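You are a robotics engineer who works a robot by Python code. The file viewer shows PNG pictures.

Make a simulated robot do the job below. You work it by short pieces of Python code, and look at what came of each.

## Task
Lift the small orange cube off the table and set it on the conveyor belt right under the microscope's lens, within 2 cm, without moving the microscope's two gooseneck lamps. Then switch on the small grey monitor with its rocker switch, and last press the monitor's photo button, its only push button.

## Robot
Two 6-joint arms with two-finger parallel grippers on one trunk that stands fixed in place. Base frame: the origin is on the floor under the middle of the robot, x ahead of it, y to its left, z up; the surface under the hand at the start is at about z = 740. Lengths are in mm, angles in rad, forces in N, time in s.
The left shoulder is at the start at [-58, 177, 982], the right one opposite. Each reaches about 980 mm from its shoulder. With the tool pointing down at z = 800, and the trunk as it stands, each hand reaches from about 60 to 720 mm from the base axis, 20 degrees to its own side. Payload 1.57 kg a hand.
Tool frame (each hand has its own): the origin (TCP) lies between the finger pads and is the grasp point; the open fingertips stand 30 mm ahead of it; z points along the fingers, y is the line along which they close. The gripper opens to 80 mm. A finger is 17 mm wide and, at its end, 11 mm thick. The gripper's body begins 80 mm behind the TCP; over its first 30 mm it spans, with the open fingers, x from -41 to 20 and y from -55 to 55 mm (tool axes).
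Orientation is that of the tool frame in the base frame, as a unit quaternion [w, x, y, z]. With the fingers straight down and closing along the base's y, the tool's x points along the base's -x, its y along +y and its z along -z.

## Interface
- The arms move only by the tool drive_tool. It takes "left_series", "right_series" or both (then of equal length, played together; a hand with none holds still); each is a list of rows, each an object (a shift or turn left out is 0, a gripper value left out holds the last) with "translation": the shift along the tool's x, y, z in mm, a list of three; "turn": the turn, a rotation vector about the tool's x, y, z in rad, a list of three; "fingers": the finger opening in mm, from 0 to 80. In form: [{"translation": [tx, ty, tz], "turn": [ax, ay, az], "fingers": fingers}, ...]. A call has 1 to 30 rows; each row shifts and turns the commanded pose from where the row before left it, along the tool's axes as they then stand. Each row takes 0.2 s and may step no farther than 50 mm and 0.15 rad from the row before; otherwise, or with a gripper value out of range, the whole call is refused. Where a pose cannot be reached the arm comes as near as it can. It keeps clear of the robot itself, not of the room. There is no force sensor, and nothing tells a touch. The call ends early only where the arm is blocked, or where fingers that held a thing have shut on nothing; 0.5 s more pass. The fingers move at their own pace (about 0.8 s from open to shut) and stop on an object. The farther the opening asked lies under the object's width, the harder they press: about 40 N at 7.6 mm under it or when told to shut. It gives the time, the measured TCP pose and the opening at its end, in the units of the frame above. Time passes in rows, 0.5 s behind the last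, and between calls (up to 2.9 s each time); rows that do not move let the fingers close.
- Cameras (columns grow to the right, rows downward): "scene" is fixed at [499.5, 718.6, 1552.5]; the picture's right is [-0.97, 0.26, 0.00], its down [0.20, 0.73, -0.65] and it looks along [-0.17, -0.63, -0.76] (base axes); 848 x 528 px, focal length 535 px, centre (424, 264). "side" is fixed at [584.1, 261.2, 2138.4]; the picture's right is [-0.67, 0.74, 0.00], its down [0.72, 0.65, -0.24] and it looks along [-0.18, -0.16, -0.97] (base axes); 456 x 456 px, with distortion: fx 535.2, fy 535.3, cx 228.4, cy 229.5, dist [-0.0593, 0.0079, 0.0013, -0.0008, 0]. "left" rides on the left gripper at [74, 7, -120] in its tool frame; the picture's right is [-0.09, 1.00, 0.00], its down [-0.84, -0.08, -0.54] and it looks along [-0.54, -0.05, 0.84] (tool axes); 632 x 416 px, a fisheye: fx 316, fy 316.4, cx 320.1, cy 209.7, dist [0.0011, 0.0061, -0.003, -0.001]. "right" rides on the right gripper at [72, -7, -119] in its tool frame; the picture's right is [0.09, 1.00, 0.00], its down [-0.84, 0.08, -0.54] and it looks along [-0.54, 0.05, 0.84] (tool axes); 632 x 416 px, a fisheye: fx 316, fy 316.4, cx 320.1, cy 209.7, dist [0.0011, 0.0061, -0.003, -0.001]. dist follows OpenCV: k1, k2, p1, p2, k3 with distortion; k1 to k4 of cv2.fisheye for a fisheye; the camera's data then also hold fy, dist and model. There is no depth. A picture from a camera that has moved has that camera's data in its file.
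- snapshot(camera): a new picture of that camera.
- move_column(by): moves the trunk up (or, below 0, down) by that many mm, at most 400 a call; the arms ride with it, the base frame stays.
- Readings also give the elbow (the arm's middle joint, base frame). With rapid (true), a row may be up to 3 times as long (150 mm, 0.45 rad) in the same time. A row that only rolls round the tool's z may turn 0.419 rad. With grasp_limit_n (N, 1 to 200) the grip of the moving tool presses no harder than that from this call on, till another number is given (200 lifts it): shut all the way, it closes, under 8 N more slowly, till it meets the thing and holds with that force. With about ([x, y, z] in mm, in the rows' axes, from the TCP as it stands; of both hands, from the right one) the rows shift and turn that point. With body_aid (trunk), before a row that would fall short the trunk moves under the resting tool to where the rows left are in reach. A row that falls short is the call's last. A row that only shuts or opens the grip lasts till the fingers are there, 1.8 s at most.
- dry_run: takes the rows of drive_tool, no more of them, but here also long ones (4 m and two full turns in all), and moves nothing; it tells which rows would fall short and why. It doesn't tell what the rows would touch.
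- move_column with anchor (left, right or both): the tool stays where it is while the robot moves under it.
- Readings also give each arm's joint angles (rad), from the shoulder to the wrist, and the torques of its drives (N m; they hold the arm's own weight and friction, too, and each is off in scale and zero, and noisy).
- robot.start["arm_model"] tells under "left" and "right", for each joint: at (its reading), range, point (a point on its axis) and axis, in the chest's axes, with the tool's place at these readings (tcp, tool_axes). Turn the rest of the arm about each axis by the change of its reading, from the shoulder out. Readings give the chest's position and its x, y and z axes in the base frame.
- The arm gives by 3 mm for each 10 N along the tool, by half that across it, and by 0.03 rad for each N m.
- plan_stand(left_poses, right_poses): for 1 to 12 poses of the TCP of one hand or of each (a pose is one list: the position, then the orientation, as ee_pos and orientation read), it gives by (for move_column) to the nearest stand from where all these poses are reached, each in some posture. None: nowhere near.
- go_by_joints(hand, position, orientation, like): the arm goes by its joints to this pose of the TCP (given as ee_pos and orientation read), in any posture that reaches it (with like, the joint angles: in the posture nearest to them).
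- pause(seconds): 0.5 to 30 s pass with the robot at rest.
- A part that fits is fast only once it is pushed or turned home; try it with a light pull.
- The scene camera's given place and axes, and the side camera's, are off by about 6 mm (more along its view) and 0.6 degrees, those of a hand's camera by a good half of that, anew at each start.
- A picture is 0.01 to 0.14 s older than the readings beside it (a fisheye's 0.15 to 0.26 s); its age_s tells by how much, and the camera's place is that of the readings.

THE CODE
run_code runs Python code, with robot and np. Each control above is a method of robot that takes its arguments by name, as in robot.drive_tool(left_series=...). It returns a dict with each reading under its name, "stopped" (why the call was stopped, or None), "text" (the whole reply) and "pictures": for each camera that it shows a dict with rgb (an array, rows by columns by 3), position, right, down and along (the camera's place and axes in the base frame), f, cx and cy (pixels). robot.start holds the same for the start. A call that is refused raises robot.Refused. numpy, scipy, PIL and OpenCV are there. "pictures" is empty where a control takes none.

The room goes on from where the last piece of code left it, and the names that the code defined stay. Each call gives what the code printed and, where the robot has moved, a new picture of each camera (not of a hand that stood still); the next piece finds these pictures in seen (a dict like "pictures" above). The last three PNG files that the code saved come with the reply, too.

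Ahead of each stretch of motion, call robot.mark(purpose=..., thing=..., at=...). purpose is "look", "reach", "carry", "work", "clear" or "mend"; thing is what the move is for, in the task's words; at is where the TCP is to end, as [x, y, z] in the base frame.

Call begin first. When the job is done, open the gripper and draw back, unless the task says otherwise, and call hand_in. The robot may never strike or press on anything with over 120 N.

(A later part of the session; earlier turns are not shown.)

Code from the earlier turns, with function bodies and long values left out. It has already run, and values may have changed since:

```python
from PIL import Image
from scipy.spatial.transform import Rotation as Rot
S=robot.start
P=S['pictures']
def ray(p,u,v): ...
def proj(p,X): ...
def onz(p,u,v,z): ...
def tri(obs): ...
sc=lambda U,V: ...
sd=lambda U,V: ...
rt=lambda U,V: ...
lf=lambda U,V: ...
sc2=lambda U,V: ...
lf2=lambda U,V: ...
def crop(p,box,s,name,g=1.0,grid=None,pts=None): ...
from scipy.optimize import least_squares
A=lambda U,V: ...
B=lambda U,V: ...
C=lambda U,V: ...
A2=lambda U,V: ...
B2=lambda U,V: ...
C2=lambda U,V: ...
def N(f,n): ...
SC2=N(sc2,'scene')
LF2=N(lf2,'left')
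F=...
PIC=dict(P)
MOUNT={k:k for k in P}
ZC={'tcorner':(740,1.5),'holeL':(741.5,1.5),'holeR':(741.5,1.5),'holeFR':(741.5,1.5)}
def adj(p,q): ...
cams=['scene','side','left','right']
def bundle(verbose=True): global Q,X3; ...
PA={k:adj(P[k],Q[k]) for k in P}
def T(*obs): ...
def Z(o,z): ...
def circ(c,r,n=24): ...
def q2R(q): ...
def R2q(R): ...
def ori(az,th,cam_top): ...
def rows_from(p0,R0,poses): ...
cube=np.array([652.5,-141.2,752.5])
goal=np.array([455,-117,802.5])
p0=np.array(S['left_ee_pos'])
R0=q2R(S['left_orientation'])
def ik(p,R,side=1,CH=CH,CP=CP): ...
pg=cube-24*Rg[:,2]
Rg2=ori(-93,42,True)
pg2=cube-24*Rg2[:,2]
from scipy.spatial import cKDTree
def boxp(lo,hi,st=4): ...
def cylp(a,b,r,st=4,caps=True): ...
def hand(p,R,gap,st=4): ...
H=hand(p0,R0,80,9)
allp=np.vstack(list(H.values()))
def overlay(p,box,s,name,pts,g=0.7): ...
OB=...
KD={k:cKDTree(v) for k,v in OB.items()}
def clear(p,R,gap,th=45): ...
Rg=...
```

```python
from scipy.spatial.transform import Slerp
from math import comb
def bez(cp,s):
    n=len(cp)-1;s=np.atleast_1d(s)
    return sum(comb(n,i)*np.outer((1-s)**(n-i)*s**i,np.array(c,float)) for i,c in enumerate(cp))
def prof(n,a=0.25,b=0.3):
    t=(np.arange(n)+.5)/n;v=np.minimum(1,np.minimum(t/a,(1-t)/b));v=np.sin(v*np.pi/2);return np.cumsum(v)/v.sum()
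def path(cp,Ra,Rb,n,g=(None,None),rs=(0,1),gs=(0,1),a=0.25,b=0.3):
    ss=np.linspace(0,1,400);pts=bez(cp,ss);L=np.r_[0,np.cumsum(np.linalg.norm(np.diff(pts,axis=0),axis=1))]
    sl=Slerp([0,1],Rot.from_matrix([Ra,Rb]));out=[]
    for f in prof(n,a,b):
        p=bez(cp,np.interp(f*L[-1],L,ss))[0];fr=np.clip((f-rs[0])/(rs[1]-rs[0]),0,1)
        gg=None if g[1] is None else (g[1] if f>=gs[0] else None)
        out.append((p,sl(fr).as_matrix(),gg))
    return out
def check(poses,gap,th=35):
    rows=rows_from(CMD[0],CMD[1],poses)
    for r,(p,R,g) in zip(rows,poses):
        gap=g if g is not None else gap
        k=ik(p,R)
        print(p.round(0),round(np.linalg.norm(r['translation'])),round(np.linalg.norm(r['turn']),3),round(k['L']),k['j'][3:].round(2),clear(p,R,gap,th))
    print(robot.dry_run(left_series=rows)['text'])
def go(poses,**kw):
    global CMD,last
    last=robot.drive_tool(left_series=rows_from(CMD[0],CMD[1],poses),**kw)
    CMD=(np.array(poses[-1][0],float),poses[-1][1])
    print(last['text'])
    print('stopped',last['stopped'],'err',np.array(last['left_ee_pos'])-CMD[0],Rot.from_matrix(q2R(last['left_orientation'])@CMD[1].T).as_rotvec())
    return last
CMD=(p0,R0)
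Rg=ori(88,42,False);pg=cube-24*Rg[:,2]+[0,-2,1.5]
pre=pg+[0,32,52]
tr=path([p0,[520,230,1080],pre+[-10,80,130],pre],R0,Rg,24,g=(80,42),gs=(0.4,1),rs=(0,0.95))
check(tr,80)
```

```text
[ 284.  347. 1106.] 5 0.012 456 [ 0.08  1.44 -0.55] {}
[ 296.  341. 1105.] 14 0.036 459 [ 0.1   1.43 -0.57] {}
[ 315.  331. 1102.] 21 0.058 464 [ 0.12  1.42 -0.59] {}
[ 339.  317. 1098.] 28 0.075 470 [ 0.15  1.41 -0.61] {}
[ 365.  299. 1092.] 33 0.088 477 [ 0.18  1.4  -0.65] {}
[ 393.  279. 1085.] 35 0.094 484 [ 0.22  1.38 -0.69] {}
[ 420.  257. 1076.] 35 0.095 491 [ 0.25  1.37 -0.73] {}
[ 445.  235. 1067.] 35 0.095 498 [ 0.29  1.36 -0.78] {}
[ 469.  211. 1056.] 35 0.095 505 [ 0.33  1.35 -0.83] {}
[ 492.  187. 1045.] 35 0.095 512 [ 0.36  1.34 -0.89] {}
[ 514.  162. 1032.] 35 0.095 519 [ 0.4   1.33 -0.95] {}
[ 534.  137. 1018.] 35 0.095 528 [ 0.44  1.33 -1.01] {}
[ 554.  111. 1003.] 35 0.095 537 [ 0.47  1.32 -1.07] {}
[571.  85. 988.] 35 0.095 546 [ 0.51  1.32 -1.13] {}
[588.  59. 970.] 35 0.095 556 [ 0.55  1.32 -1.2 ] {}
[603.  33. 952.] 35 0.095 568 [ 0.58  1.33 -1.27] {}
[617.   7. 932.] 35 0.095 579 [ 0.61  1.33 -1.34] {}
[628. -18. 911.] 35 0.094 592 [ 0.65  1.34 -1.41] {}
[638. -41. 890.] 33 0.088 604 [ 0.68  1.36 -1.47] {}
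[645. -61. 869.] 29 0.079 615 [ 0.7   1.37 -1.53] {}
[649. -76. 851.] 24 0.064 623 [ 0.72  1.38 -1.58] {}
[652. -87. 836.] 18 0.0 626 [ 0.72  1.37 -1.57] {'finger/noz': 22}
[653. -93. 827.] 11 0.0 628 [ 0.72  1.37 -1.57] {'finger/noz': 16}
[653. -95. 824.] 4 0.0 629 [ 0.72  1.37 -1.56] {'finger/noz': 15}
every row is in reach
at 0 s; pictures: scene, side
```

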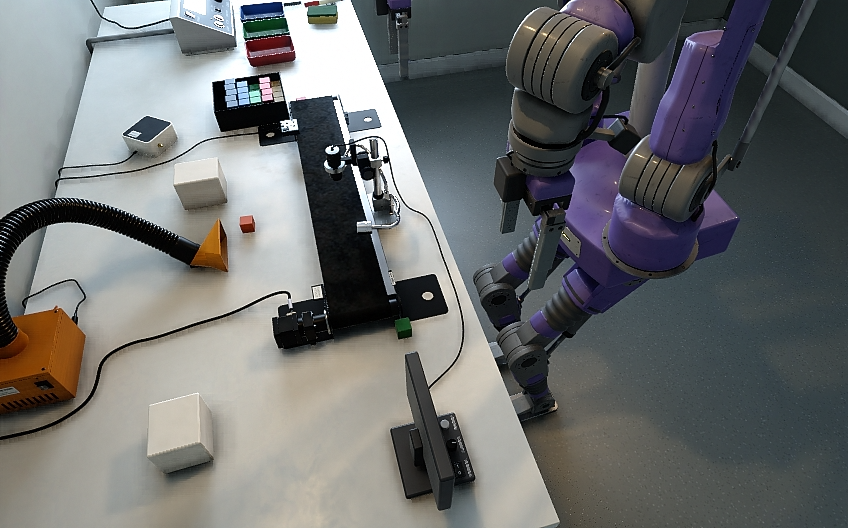

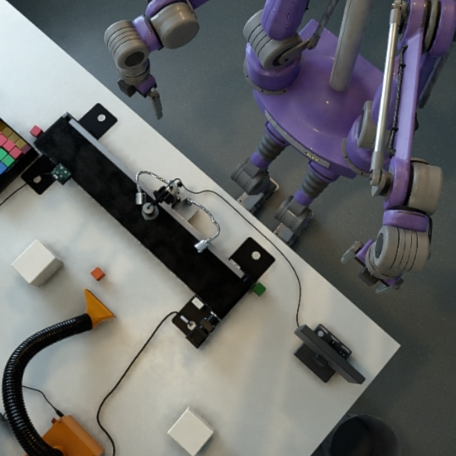

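```python
robot.mark(purpose="reach",thing="small orange cube",at=[float(v) for v in pg])
r=go(tr)
```

```text
t: 5.3
left_ee_pos: [652.7, -95.0, 823.9]
left_orientation: [0.248, 0.673, 0.648, -0.258]
left_finger_gap: 41.8
left_joint angles: [-0.175, 1.096, 0.0, 1.712, 0.716, 1.368, -1.567]
left_joint torques: [-0.45, -22.46, -0.05, -7.77, 0.47, -0.06, 0.06]
left_elbow: [261.9, 124.2, 1091.0]
right_ee_pos: [285.1, -280.1, 1014.5]
right_orientation: [-0.001, -0.001, 1.0, 0.001]
right_finger_gap: 80.0
right_joint angles: [0.328, -0.286, 0.0, 1.656, 0.049, 1.429, -0.333]
right_joint torques: [0.11, -6.83, 0.62, -9.82, -0.02, 0.07, -0.13]
right_elbow: [-100.2, -143.8, 1324.4]
left joints allow a turn about the tool's z of: [1.396, -4.538]
trunk travel left (down, up): [-265.0, 62.0]
chest position: [-87.5, 1.1, 986.4]
chest axes: [[0.9887, 0.0, -0.1497], [0.0, 1.0, 0.0001], [0.1497, -0.0001, 0.9887]]
stopped None err [-0.36   0.151  0.065] [ 0.001  0.001 -0.003]
at 5 s; pictures: scene, left, side
```

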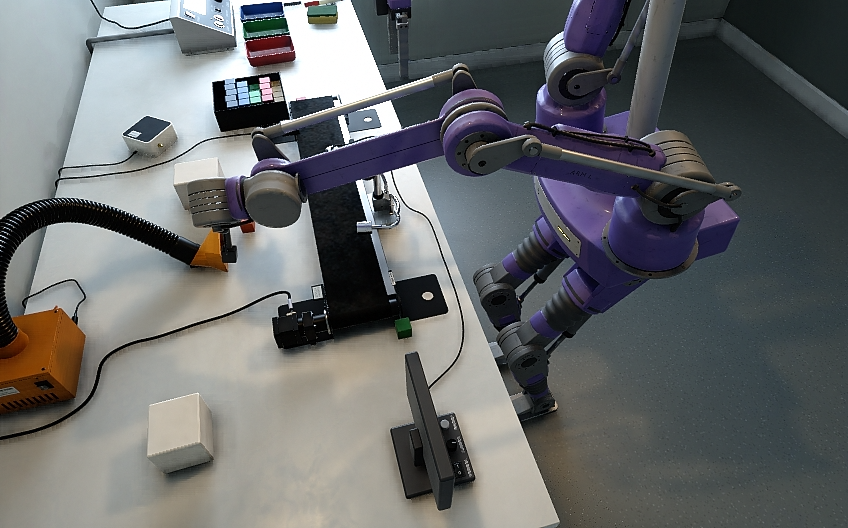

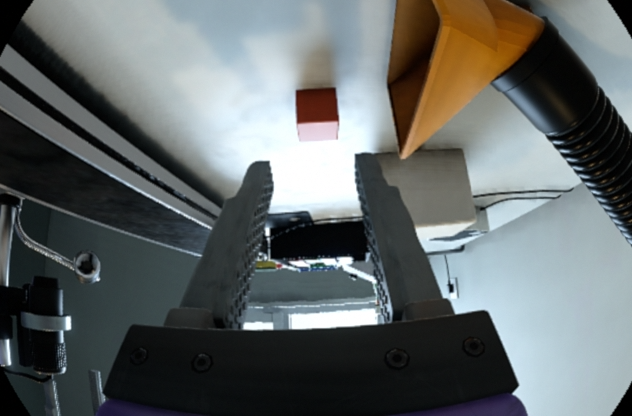

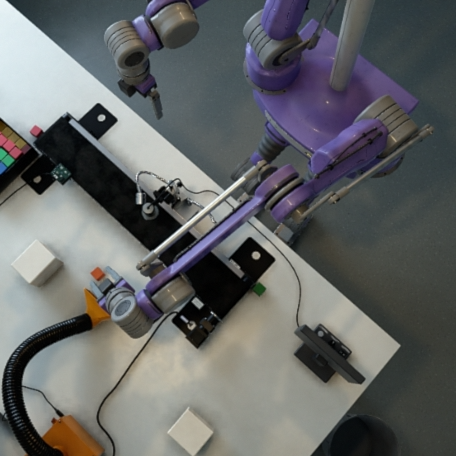

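```python
PIC['l1']=seen['left'];MOUNT['l1']='left'
p1=np.array(r['left_ee_pos']);R1=q2R(r['left_orientation'])
def cubec(c,yaw,s=12.5):
    Rz=Rot.from_euler('z',yaw,degrees=True).as_matrix()
    return np.array([[a,b,d] for a in(-s,s) for b in(-s,s) for d in(-s,s)])@Rz.T+c
def tips(p,R,gap): return np.array([[x,s*(gap/2+t),30] for x in(-8.5,8.5) for s in(-1,1) for t in(0,11)])@R.T+p
pa=adj(PIC['l1'],Q['left'])
pts=np.vstack([cubec(cube,-3),tips(p1,R1,41.8),[X3['nozR']]])
crop(pa,(230,70,420,220),6,'a.png',0.8,10,pts)
crop(PIC['l1'],(230,70,420,220),6,'b.png',0.8,10,pts)
pts=np.vstack([circ([455,-117,923],14),circ([455,-117,890],21),circ([455,-117,858],11)])
crop(pa,(0,180,130,400),5,'c.png',0.5,10,pts)
```

```text
at 5 s; pictures: a.png, b.png, c.png
```

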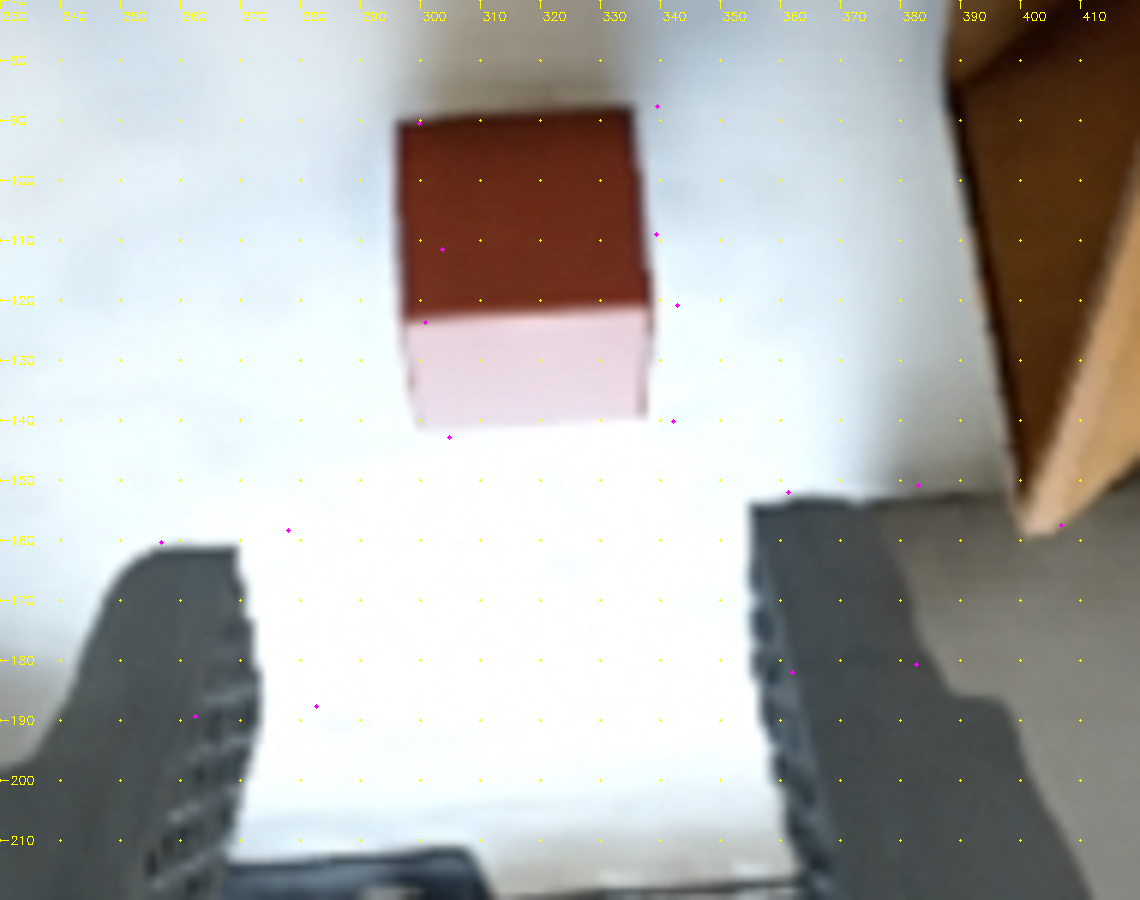

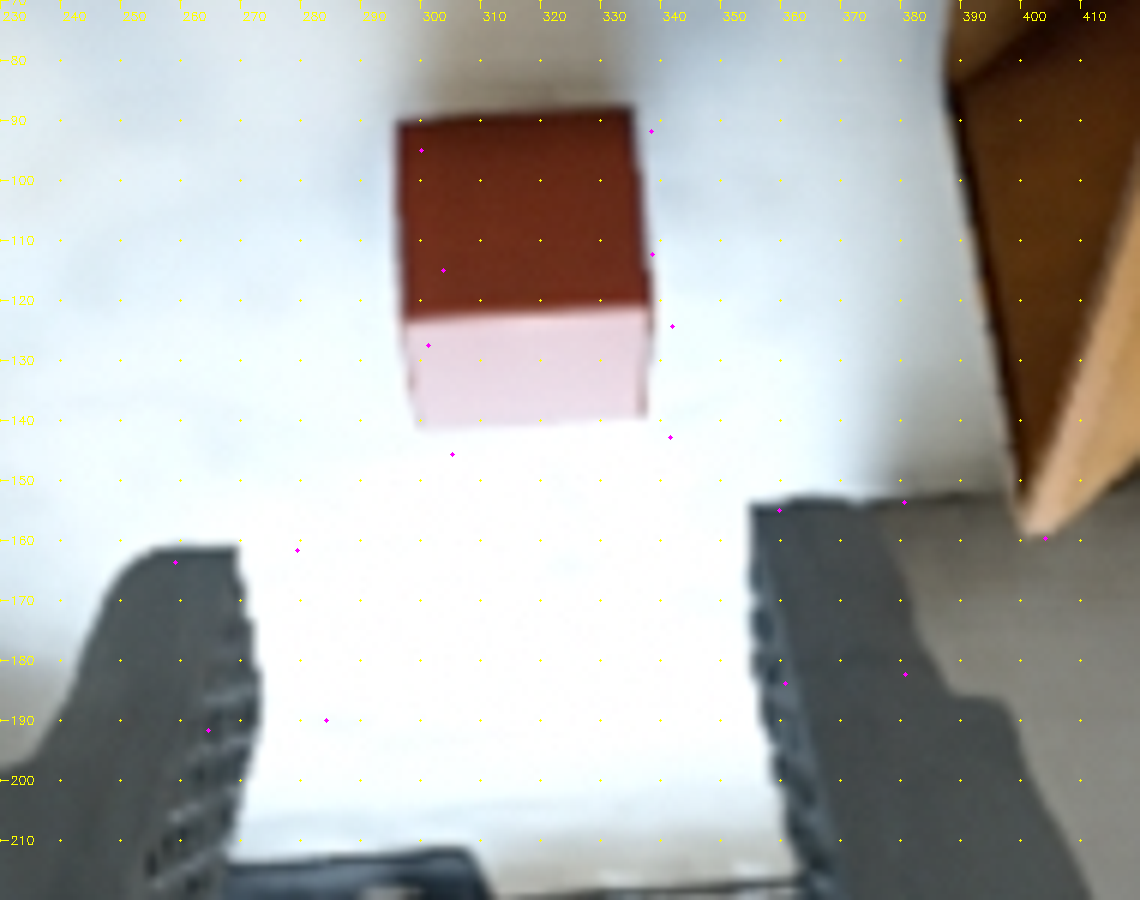

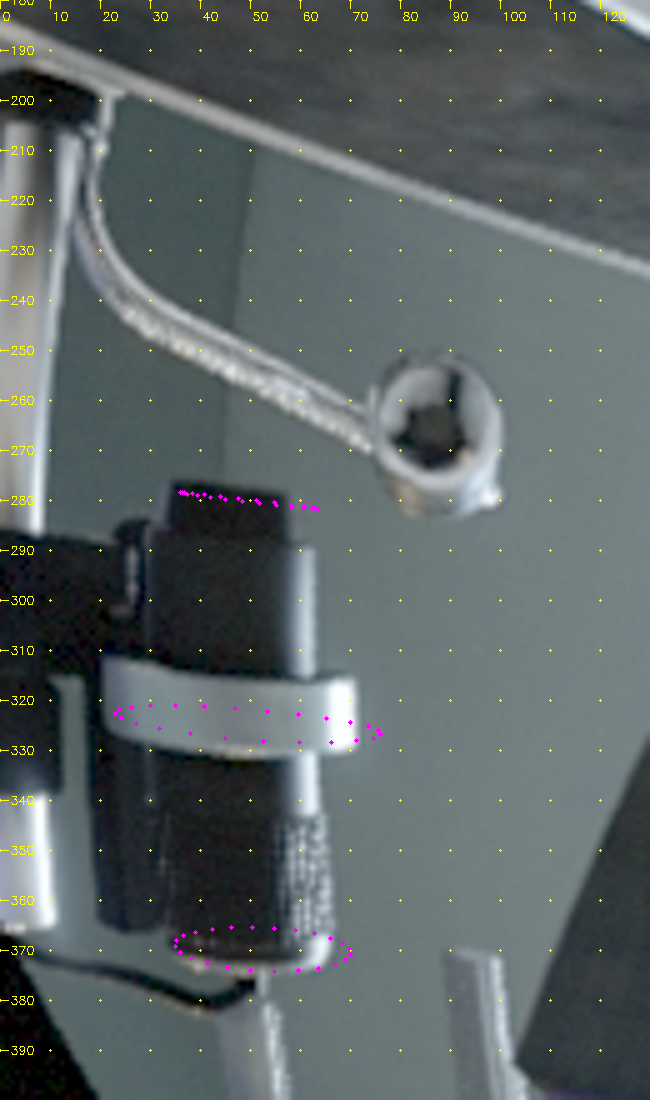

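```python
# known points: (picture, 3D function of extra params, pixel)
TIP=[('l1',p1,R1,41.8,-1,(269.5,161.2)),('l1',p1,R1,41.8,1,(355,154.2)),('left',p0,R0,79.7,1,(390.7,151.3)),('left',p0,R0,79.7,-1,(234.4,164.4))]
CUBEOBS=[('l1',(-1,1,-1),(296,90.3)),('l1',(1,1,-1),(335.5,87.6)),('l1',(-1,1,1),(297,123.5)),('l1',(1,1,1),(339,121)),('l1',(-1,-1,1),(299.5,142)),('l1',(1,-1,1),(338,139.7)),
('scene',(1,-1,1),(240,217)),('scene',(-1,-1,1),(252.7,215.4)),('scene',(-1,1,1),(252.4,223.7)),('scene',(1,1,1),(239.7,225))]
F['scopetop'].append(('l1',49.8,370));F['nozR'].append(('l1',402,159.3))
def bundle(verbose=True):
    global Q,X3,EX
    names=list(F)
    X0=np.array([tri([(PIC[c],u,v) for c,u,v in F[n]])[0] for n in names])
    def res(x):
        q=dict(zip(cams,x[:24].reshape(4,6)));ex=x[24:27];X=x[27:].reshape(-1,3)
        pp={k:adj(PIC[k],q[MOUNT[k]]) for k in PIC};r=[]
        for n,Xi in zip(names,X):
            for c,u,v in F[n]: r+=list((proj(pp[c],Xi)[0]-[u,v])/(0.5 if c in cams else 1.0))
            if n in ZC: r.append((Xi[2]-ZC[n][0])/ZC[n][1])
        cc=X[names.index('cube')];Rz=Rot.from_euler('z',ex[0],degrees=True).as_matrix()
        for c,s,uv in CUBEOBS: r+=list((proj(pp[c],cc+Rz@(np.array(s)*12.5))[0]-uv)/1.0)
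        for c,p,R,g,s,uv in TIP: r+=list((proj(pp[c],p+R@[8.5+ex[2],s*(g/2+ex[1]),30])[0]-uv)/0.8)
        r+=[ex[1]/0.5,ex[2]/1.0]
        for c in cams:
            s=1 if c in('scene','side') else 0.6
            r+=list(q[c]/(s*np.array([4,4,8,.007,.007,.007])))
        return np.array(r)
    s=least_squares(res,np.r_[np.zeros(27),X0.ravel()],loss='soft_l1',f_scale=2,x_scale='jac')
    Q=dict(zip(cams,s.x[:24].reshape(4,6)));EX=s.x[24:27];X3=dict(zip(names,s.x[27:].reshape(-1,3)))
    for c in cams: print(c,Q[c][:3],np.degrees(Q[c][3:]))
    print('ex',EX)
    if verbose:
      for n in names: print(n,X3[n].round(1),[round(float(np.linalg.norm(proj(adj(PIC[c],Q[MOUNT[c]]),X3[n])[0]-[u,v])),1) for c,u,v in F[n]])
ZC={'tcorner':(740,3),'holeL':(741.5,3),'holeR':(741.5,3),'holeFR':(741.5,3)}
bundle()
```

```text
scene [ 0.356  5.308 -3.7  ] [0.078 0.068 0.027]
side [-0.181 -0.488 -5.795] [-0.205 -0.016 -0.199]
left [ 2.973 -0.387  5.227] [-0.038  0.151 -0.423]
right [ 1.303 -1.87  -9.257] [-0.139 -0.016  0.297]
ex [-4.632  0.482 -0.075]
holeL [334.1 132.3 740.3] [0.3, 0.2, 0.2, 0.1]
holeR [ 333.5 -459.7  742. ] [0.1, 0.1, 0.0]
holeFR [ 583.3 -459.1  741.7] [0.3, 0.3]
cube [ 653.  -140.2  751.7] [0.1, 0.3, 0.1, 0.9]
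green [397.1 198.7 752.3] [0.2, 0.4, 0.2, 0.2]
button [377.1 391.5 754.7] [0.3, 0.3, 0.4, 0.5]
tcorner [257.8 567.  740.8] [0.1, 0.2]
w1a [733.3 266.7 803.1] [1.1, 1.0, 0.6]
w1b [731.6 348.5 806.1] [0.2, 0.2, 0.5]
w1c [804.6 269.2 804.9] [0.1, 0.2]
w2a [ 695.4 -302.2  812. ] [0.7, 0.5, 1.4]
w2b [ 693.8 -233.2  811.7] [0.1, 0.1, 0.1]
w2c [ 783.4 -233.6  812.1] [0.2, 0.2]
w2d [ 784.7 -304.7  809.5] [0.1, 0.1]
scopetop [ 454.6 -115.5  923.4] [0.4, 0.2, 0.6, 0.3]
sknob [ 354.1 -114.4  881. ] [0.5, 0.7, 0.3, 0.7]
label [532.8 108.8 790.1] [0.5, 0.5, 0.2]
I [378.  459.9 757.6] [0.1, 0.2, 0.4]
O [377.8 469.7 756.4] [0.1, 0.2, 0.2]
railR [ 405.9 -493.5  789.2] [0.4, 0.1, 0.2]
railL [406.4 147.5 787.4] [0.4, 0.4, 0.4, 0.3]
nozR [ 699.9 -127.2  792.9] [0.1, 0.1, 0.1]
monTR [416.4 338.6 896.3] [0.9, 0.2, 3.0]
at 5 s; pictures: none, as the robot has not moved
```

```python
cube=np.array([653,-140.2,752.0])
Rg=ori(86.5,42,False);pg=cube-24*Rg[:,2]+[0,-2,1.7]
tr=path([CMD[0],pg],CMD[1],Rg,7,a=0.3,b=0.6)
print([clear(p,R,42,15) for p,R,_ in tr])
tr+=[(pg,Rg,None),(pg,Rg,0)]
robot.mark(purpose="reach",thing="small orange cube",at=[float(v) for v in pg])
r=go(tr,grasp_limit_n=25)
```

```text
[{'finger/noz': 14}, {'finger/noz': 14}, {'finger/noz': 13}, {'finger/noz': 9}, {'finger/noz': 8, 'finger/table': 11}, {'finger/noz': 8, 'finger/table': 6}, {'finger/noz': 7, 'finger/table': 4}]
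t: 8.1
left_ee_pos: [653.9, -125.5, 769.2]
left_orientation: [0.245, 0.68, 0.64, -0.261]
left_finger_gap: 25.0
left_joint angles: [-0.213, 1.237, 0.0, 1.737, 0.71, 1.361, -1.555]
left_joint torques: [-0.87, -22.28, 0.31, -8.11, 0.51, 0.05, 0.04]
left_elbow: [270.1, 106.4, 1046.8]
right_ee_pos: [285.1, -280.0, 1014.5]
right_orientation: [-0.001, -0.001, 1.0, 0.001]
right_finger_gap: 80.0
right_joint angles: [0.328, -0.286, 0.0, 1.656, 0.049, 1.429, -0.333]
right_joint torques: [-0.01, -7.33, 0.55, -9.5, -0.03, 0.04, -0.05]
right_elbow: [-100.2, -143.8, 1324.4]
left joints allow a turn about the tool's z of: [1.396, -4.538]
trunk travel left (down, up): [-265.0, 62.0]
chest position: [-87.5, 1.2, 986.4]
chest axes: [[0.9887, 0.0, -0.1498], [0.0, 1.0, 0.0], [0.1498, 0.0, 0.9887]]
stopped None err [-0.08   0.671 -2.335] [0.001 0.001 0.   ]
at 8 s; pictures: scene, left, side
```

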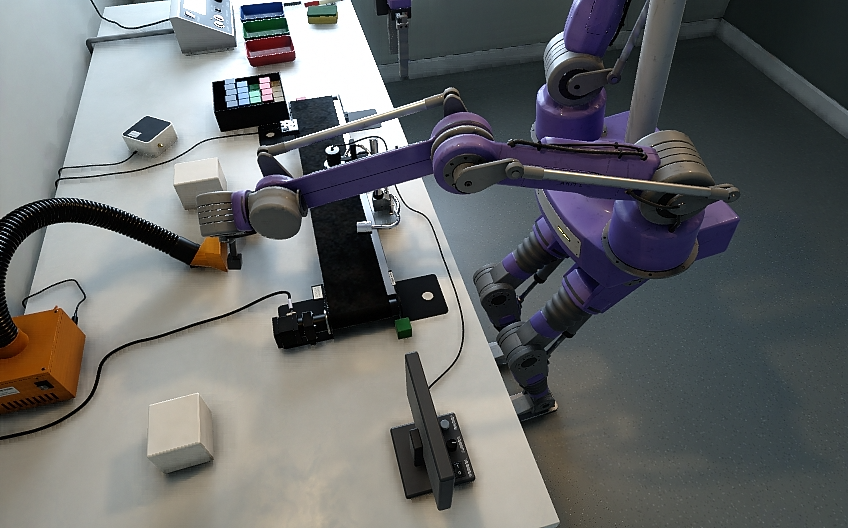

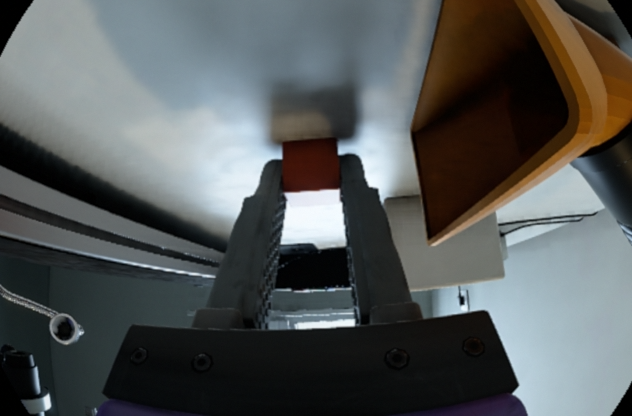

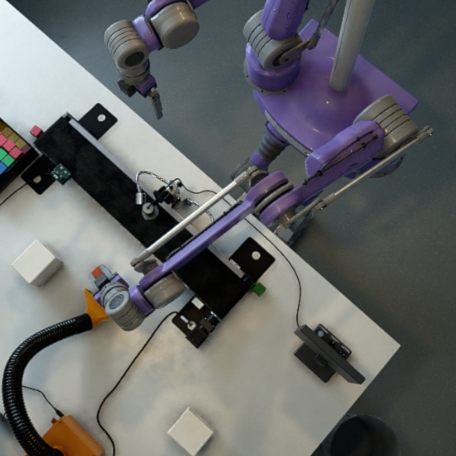

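```python
PIC['l2']=seen['left'];MOUNT['l2']='left'
p2=np.array(r['left_ee_pos']);R2=q2R(r['left_orientation'])
off=R2.T@(cube-p2);print('cube in tool',off)
pa=adj(PIC['l2'],Q['left'])
ys=np.arange(-480,-60,20.)
pts=np.vstack([cubec(cube,-3.5),[[518,y,790] for y in ys],[[415,y,790] for y in ys]])
crop(pa,(0,120,370,380),3.6,'a.png',0.55,20,pts)
pa1=adj(PIC['l1'],Q['left'])
crop(pa1,(0,20,260,280),4,'b.png',0.55,20,pts)
goal=np.array([454.6,-115.8,802.3])
Rp=ori(52,42,False);pp=goal-Rp@off
hov=pp+[38,3,15]
tr=path([CMD[0],CMD[0]+[-3,0,95],hov+[110,0,22],hov],CMD[1],Rp,14,rs=(0.2,1))
check(tr,25,30)
print([ (p+R@off).round(0).tolist() for p,R,_ in tr])
```

```text
cube in tool [ 0.544  0.012 22.637]
[ 654. -126.  776.] 4 0.0 639 [ 0.71  1.36 -1.55] {'finger/noz': 16, 'finger/table': 8, 'body/noz': 29}
[ 653. -126.  787.] 12 0.0 638 [ 0.71  1.36 -1.55] {'finger/noz': 18, 'finger/table': 19}
[ 651. -125.  804.] 17 0.0 636 [ 0.71  1.36 -1.55] {'finger/noz': 25}
[ 646. -123.  822.] 19 0.033 635 [ 0.71  1.38 -1.58] {}
[ 636. -119.  837.] 19 0.067 635 [ 0.71  1.43 -1.63] {}
[ 620. -114.  846.] 19 0.067 630 [ 0.71  1.47 -1.68] {}
[ 602. -110.  849.] 19 0.067 621 [ 0.7   1.52 -1.73] {}
[ 584. -107.  849.] 19 0.067 612 [ 0.69  1.56 -1.78] {}
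[ 566. -104.  846.] 19 0.067 603 [ 0.68  1.6  -1.82] {}
[ 547. -103.  843.] 19 0.067 595 [ 0.67  1.64 -1.87] {'finger/belt': 25}
[ 530. -102.  840.] 18 0.065 586 [ 0.66  1.67 -1.91] {'finger/belt': 22}
[ 515. -101.  837.] 15 0.054 579 [ 0.64  1.7  -1.95] {'finger/belt': 19}
[ 505. -101.  835.] 10 0.036 574 [ 0.64  1.72 -1.97] {'finger/scope': 27, 'finger/belt': 17}
[ 502. -101.  834.] 3 0.012 572 [ 0.63  1.73 -1.98] {'finger/scope': 26, 'finger/belt': 17}
every row is in reach
[[653.0, -141.0, 759.0], [652.0, -141.0, 770.0], [650.0, -140.0, 787.0], [644.0, -137.0, 805.0], [633.0, -134.0, 820.0], [617.0, -129.0, 829.0], [598.0, -124.0, 832.0], [579.0, -121.0, 831.0], [560.0, -118.0, 829.0], [540.0, -116.0, 826.0], [522.0, -114.0, 823.0], [506.0, -113.0, 820.0], [496.0, -113.0, 818.0], [493.0, -113.0, 817.0]]
at 8 s; pictures: scene, side, a.png, b.png
```

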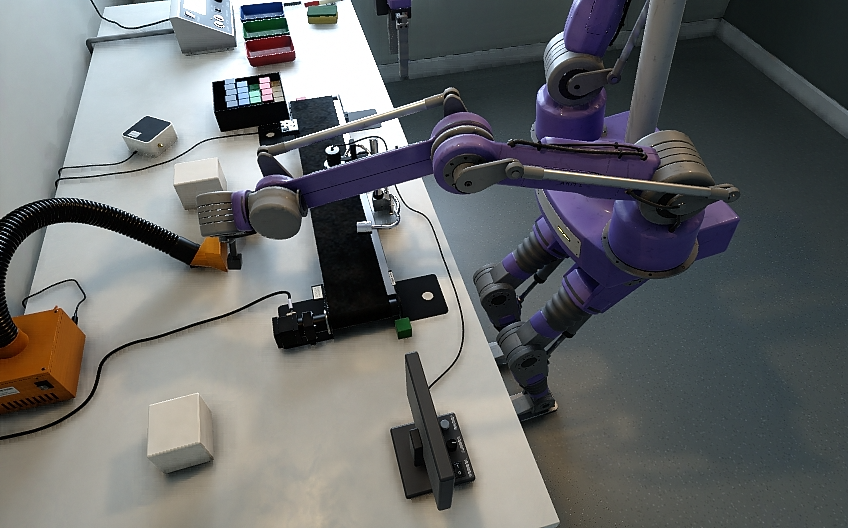

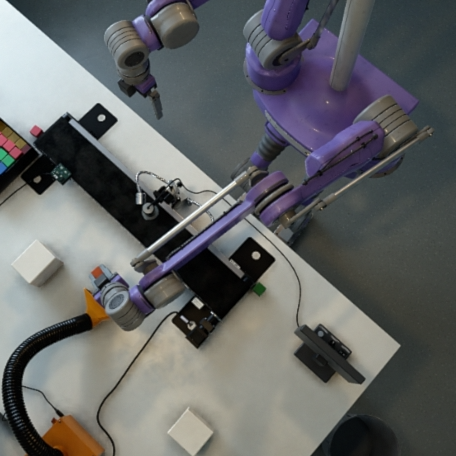

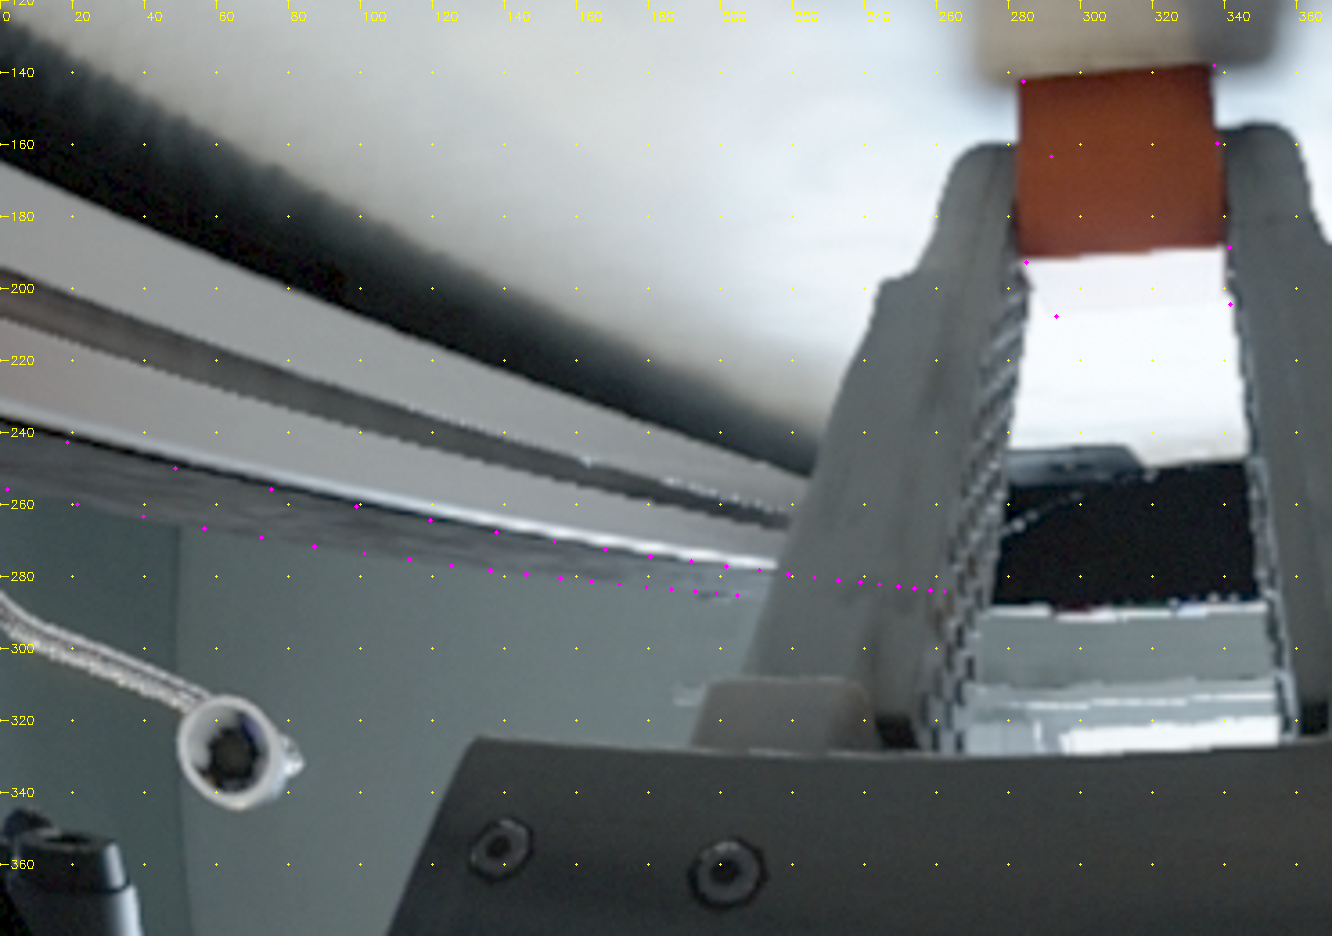

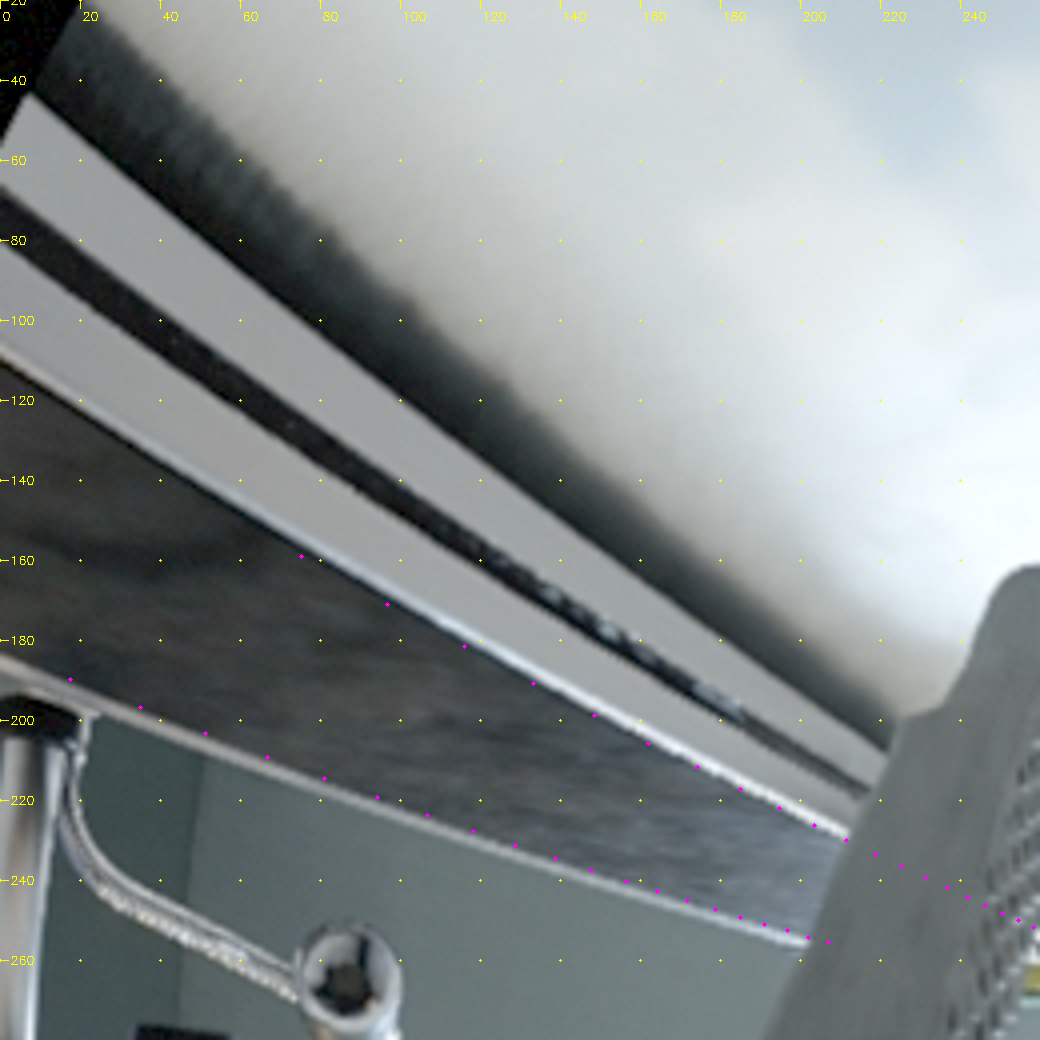

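```python
print('lampR face',T(('l1',86.5,264.5),('l2',63.5,329),('side',145,198)), T(('l1',86.5,264.5),('l2',63.5,329)))
print('lampR tip',T(('l1',98,279),('l2',82,332),('side',139,204.5)))
print('lens bottom',T(('l1',45.8,277.8),('l2',18.5,353.5),('scene',336.3,177)))
cp=[CMD[0],CMD[0]+[-2,0,110],pp+[110,3,14],pp+[20,3,10],pp+[0,0,20],pp]
tr=path(cp,CMD[1],Rp,20,rs=(0.18,0.85),a=0.2,b=0.6)
check(tr,25,30)
print([ (p+R@off).round(1).tolist() for p,R,_ in tr])
```

```text
lampR face (array([ 435.5, -170.5,  840.2]), [3.7, 3.2, 6.1]) (array([ 449.3, -163. ,  840.4]), [0.2, 0.2])
lampR tip (array([ 458.1, -168.8,  846. ]), [5.8, 7.3, 6.6])
lens bottom (array([ 455.1, -114.8,  856.3]), [0.6, 0.3, 0.7])
[ 654. -126.  775.] 3 0.0 640 [ 0.71  1.36 -1.55] {'finger/noz': 16, 'finger/table': 7, 'body/noz': 28}
[ 653. -126.  784.] 10 0.0 639 [ 0.71  1.36 -1.55] {'finger/noz': 17, 'finger/table': 16}
[ 651. -125.  798.] 14 0.0 636 [ 0.71  1.36 -1.55] {'finger/noz': 24}
[ 645. -124.  814.] 17 0.0 630 [ 0.71  1.36 -1.55] {}
[ 635. -121.  827.] 17 0.063 629 [ 0.71  1.4  -1.6 ] {}
[ 620. -118.  836.] 17 0.063 624 [ 0.71  1.44 -1.65] {}
[ 604. -115.  840.] 17 0.063 617 [ 0.7   1.48 -1.69] {}
[ 587. -112.  841.] 17 0.063 609 [ 0.7   1.52 -1.74] {}
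[ 570. -110.  841.] 17 0.063 601 [ 0.69  1.56 -1.78] {}
[ 553. -108.  839.] 17 0.062 593 [ 0.68  1.6  -1.83] {'finger/belt': 22}
[ 537. -106.  838.] 16 0.06 586 [ 0.67  1.64 -1.87] {'finger/belt': 20}
[ 522. -105.  837.] 15 0.057 579 [ 0.66  1.67 -1.9 ] {'finger/belt': 19}
[ 508. -104.  835.] 14 0.053 572 [ 0.65  1.7  -1.94] {'finger/scope': 27, 'finger/belt': 17}
[ 495. -104.  834.] 13 0.048 566 [ 0.64  1.72 -1.97] {'finger/scope': 21, 'finger/belt': 16}
[ 484. -103.  832.] 11 0.007 556 [ 0.63  1.72 -1.97] {'finger/scope': 17, 'finger/belt': 15}
[ 475. -104.  831.] 10 0.0 547 [ 0.63  1.72 -1.97] {'finger/scope': 15, 'finger/belt': 13}
[ 468. -104.  828.] 8 0.0 540 [ 0.63  1.72 -1.96] {'finger/scope': 14, 'finger/lampR': 27, 'finger/belt': 10, 'body/scope': 27}
[ 464. -104.  824.] 5 0.0 536 [ 0.63  1.72 -1.96] {'finger/scope': 15, 'finger/lampR': 28, 'finger/belt': 6, 'body/scope': 25}
[ 464. -104.  821.] 3 0.0 536 [ 0.63  1.72 -1.96] {'finger/scope': 17, 'finger/lampR': 30, 'finger/belt': 3, 'body/scope': 22}
[ 464. -104.  819.] 1 0.0 536 [ 0.63  1.72 -1.96] {'finger/scope': 18, 'finger/belt': 2, 'body/scope': 21}
every row is in reach
[[653.0, -140.9, 757.7], [652.4, -140.7, 767.2], [650.1, -140.1, 781.2], [644.4, -138.7, 796.9], [633.0, -136.0, 810.1], [617.5, -132.8, 818.4], [600.2, -129.4, 822.3], [582.5, -126.4, 823.6], [564.7, -123.6, 823.3], [547.2, -121.2, 822.3], [530.4, -119.2, 820.9], [514.4, -117.5, 819.4], [499.6, -116.2, 818.0], [486.2, -115.3, 816.7], [474.9, -115.1, 815.3], [465.6, -115.2, 813.6], [458.5, -115.5, 810.9], [455.2, -115.7, 806.7], [454.6, -115.8, 803.4], [454.6, -115.8, 802.3]]
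at 8 s; pictures: scene, side
```

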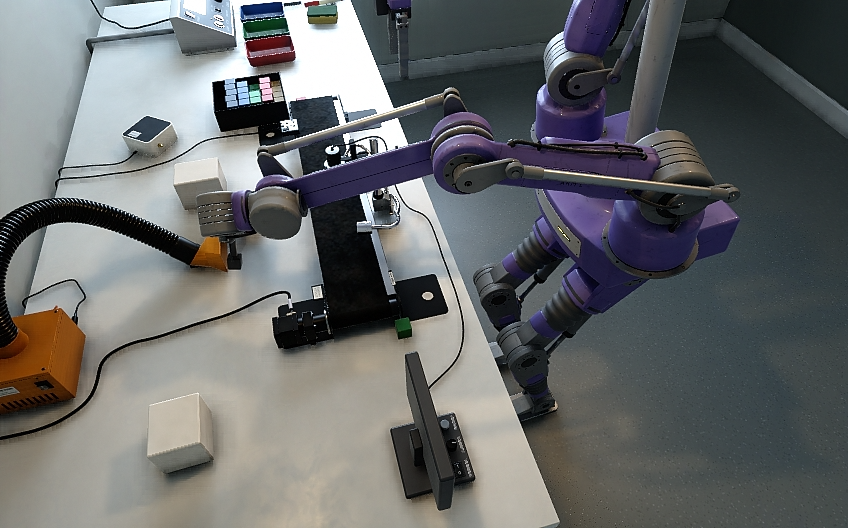

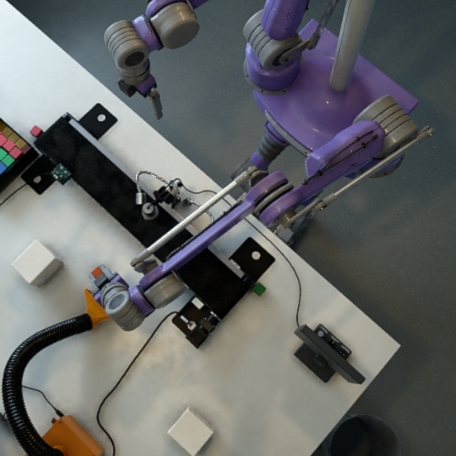

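```python
goal=np.array([454.8,-115.3,802.4]);pp=goal-Rp@off
e=pp+[0,0,1.0]
cp=[CMD[0],CMD[0]+[-2,0,110],pp+[110,3,14],pp+[20,3,10],pp+[0,0,20],e]
tr=path(cp,CMD[1],Rp,19,rs=(0.18,0.85),a=0.2,b=0.6)
robot.mark(purpose="carry",thing="small orange cube",at=[float(v) for v in e])
r=go(tr)
pm=np.array(r['left_ee_pos']);Rm=q2R(r['left_orientation']);print('cube now',pm+Rm@off)
```

```text
t: 12.1
left_ee_pos: [464.1, -104.2, 821.1]
left_orientation: [0.157, 0.838, 0.411, -0.323]
left_finger_gap: 25.0
left_joint angles: [-0.265, 0.798, 0.0, 2.047, 0.637, 1.719, -1.96]
left_joint torques: [-0.17, -17.69, 0.01, -5.0, 0.09, 0.02, 0.01]
left_elbow: [215.9, 111.5, 1184.0]
right_ee_pos: [284.9, -280.0, 1014.6]
right_orientation: [-0.001, -0.001, 1.0, 0.001]
right_finger_gap: 80.0
right_joint angles: [0.328, -0.286, 0.0, 1.656, 0.049, 1.429, -0.333]
right_joint torques: [0.07, -7.37, 0.34, -9.5, -0.01, 0.04, -0.05]
right_elbow: [-100.2, -143.8, 1324.4]
left joints allow a turn about the tool's z of: [1.047, -4.887]
trunk travel left (down, up): [-265.0, 62.0]
chest position: [-87.6, 1.2, 986.5]
chest axes: [[0.9888, 0.0, -0.1495], [0.0, 1.0, 0.0], [0.1495, 0.0, 0.9888]]
stopped None err [ 0.233 -0.525  0.513] [0.    0.003 0.003]
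cube now [ 455.024 -115.853  803.937]
at 12 s; pictures: scene, left, side
```

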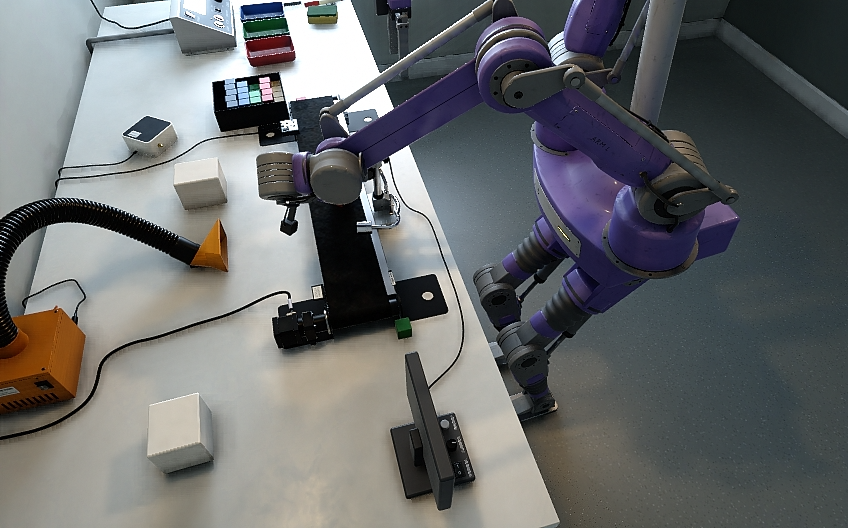

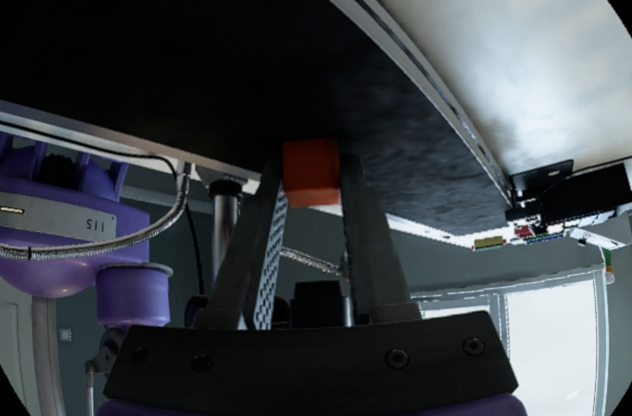

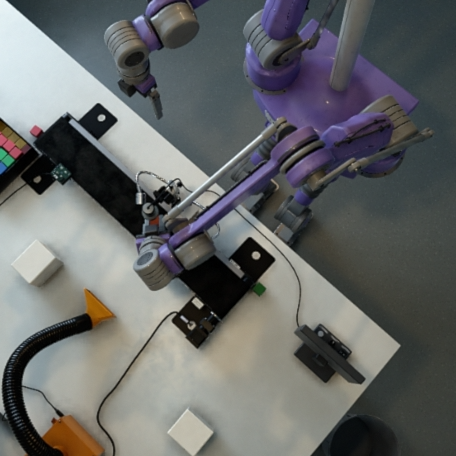

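```python
PIC['l3']=seen['left'];MOUNT['l3']='left'
pa=adj(PIC['l3'],Q['left'])
pts=np.vstack([circ([455,-115.3,856.3],10),cubec(pm+Rm@off,-38)])
crop(pa,(230,110,400,340),4,'a.png',0.5,20,pts)
crop(P['scene'],(432,405,482,488),13,'b.png',0.5,5)
crop(P['left'],(335,112,410,160),14,'c.png',0.5,5)
print('mon top front R',T(SC2(238,112),LF2(102,612)),'top back R',T(SC2(177,124),LF2(107,680)))
print('mon top front L',T(SC2(418,737),C(1168,925)),'top back L',T(SC2(350,752),C(1153,940)))
print('mon bottom front R',T(LF2(103,368),C(975,750)),'bottom front L',T(SC2(405,888),LF2(785,330)))
print('base FR',T(SC2(420,411),LF2(228,128),C(1025,748)),'base FL',T(SC2(527,738),LF2(630,112),C(1127,838)))
print('knob',T(SC2(420,561),LF2(446,205)))
```

```text
mon top front R (array([406.8, 339.6, 898.1]), [0.7, 0.7]) top back R (array([424.1, 338.8, 897.3]), [0.3, 0.3])
mon top front L (array([408. , 519. , 898.7]), [0.4, 0.4]) top back L (array([423.7, 517.8, 897.8]), [1.3, 1.3])
mon bottom front R (array([393.7, 341.5, 809.6]), [1.8, 1.8]) bottom front L (array([407.3, 518.7, 779. ]), [0.7, 0.7])
base FR (array([356.1, 375. , 748.3]), [1.1, 1.1, 1.1]) base FL (array([356.2, 481.5, 750.3]), [0.7, 0.6, 0.9])
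knob (array([373.6, 428.5, 767.3]), [0.5, 0.5])
at 12 s; pictures: a.png, b.png, c.png
```

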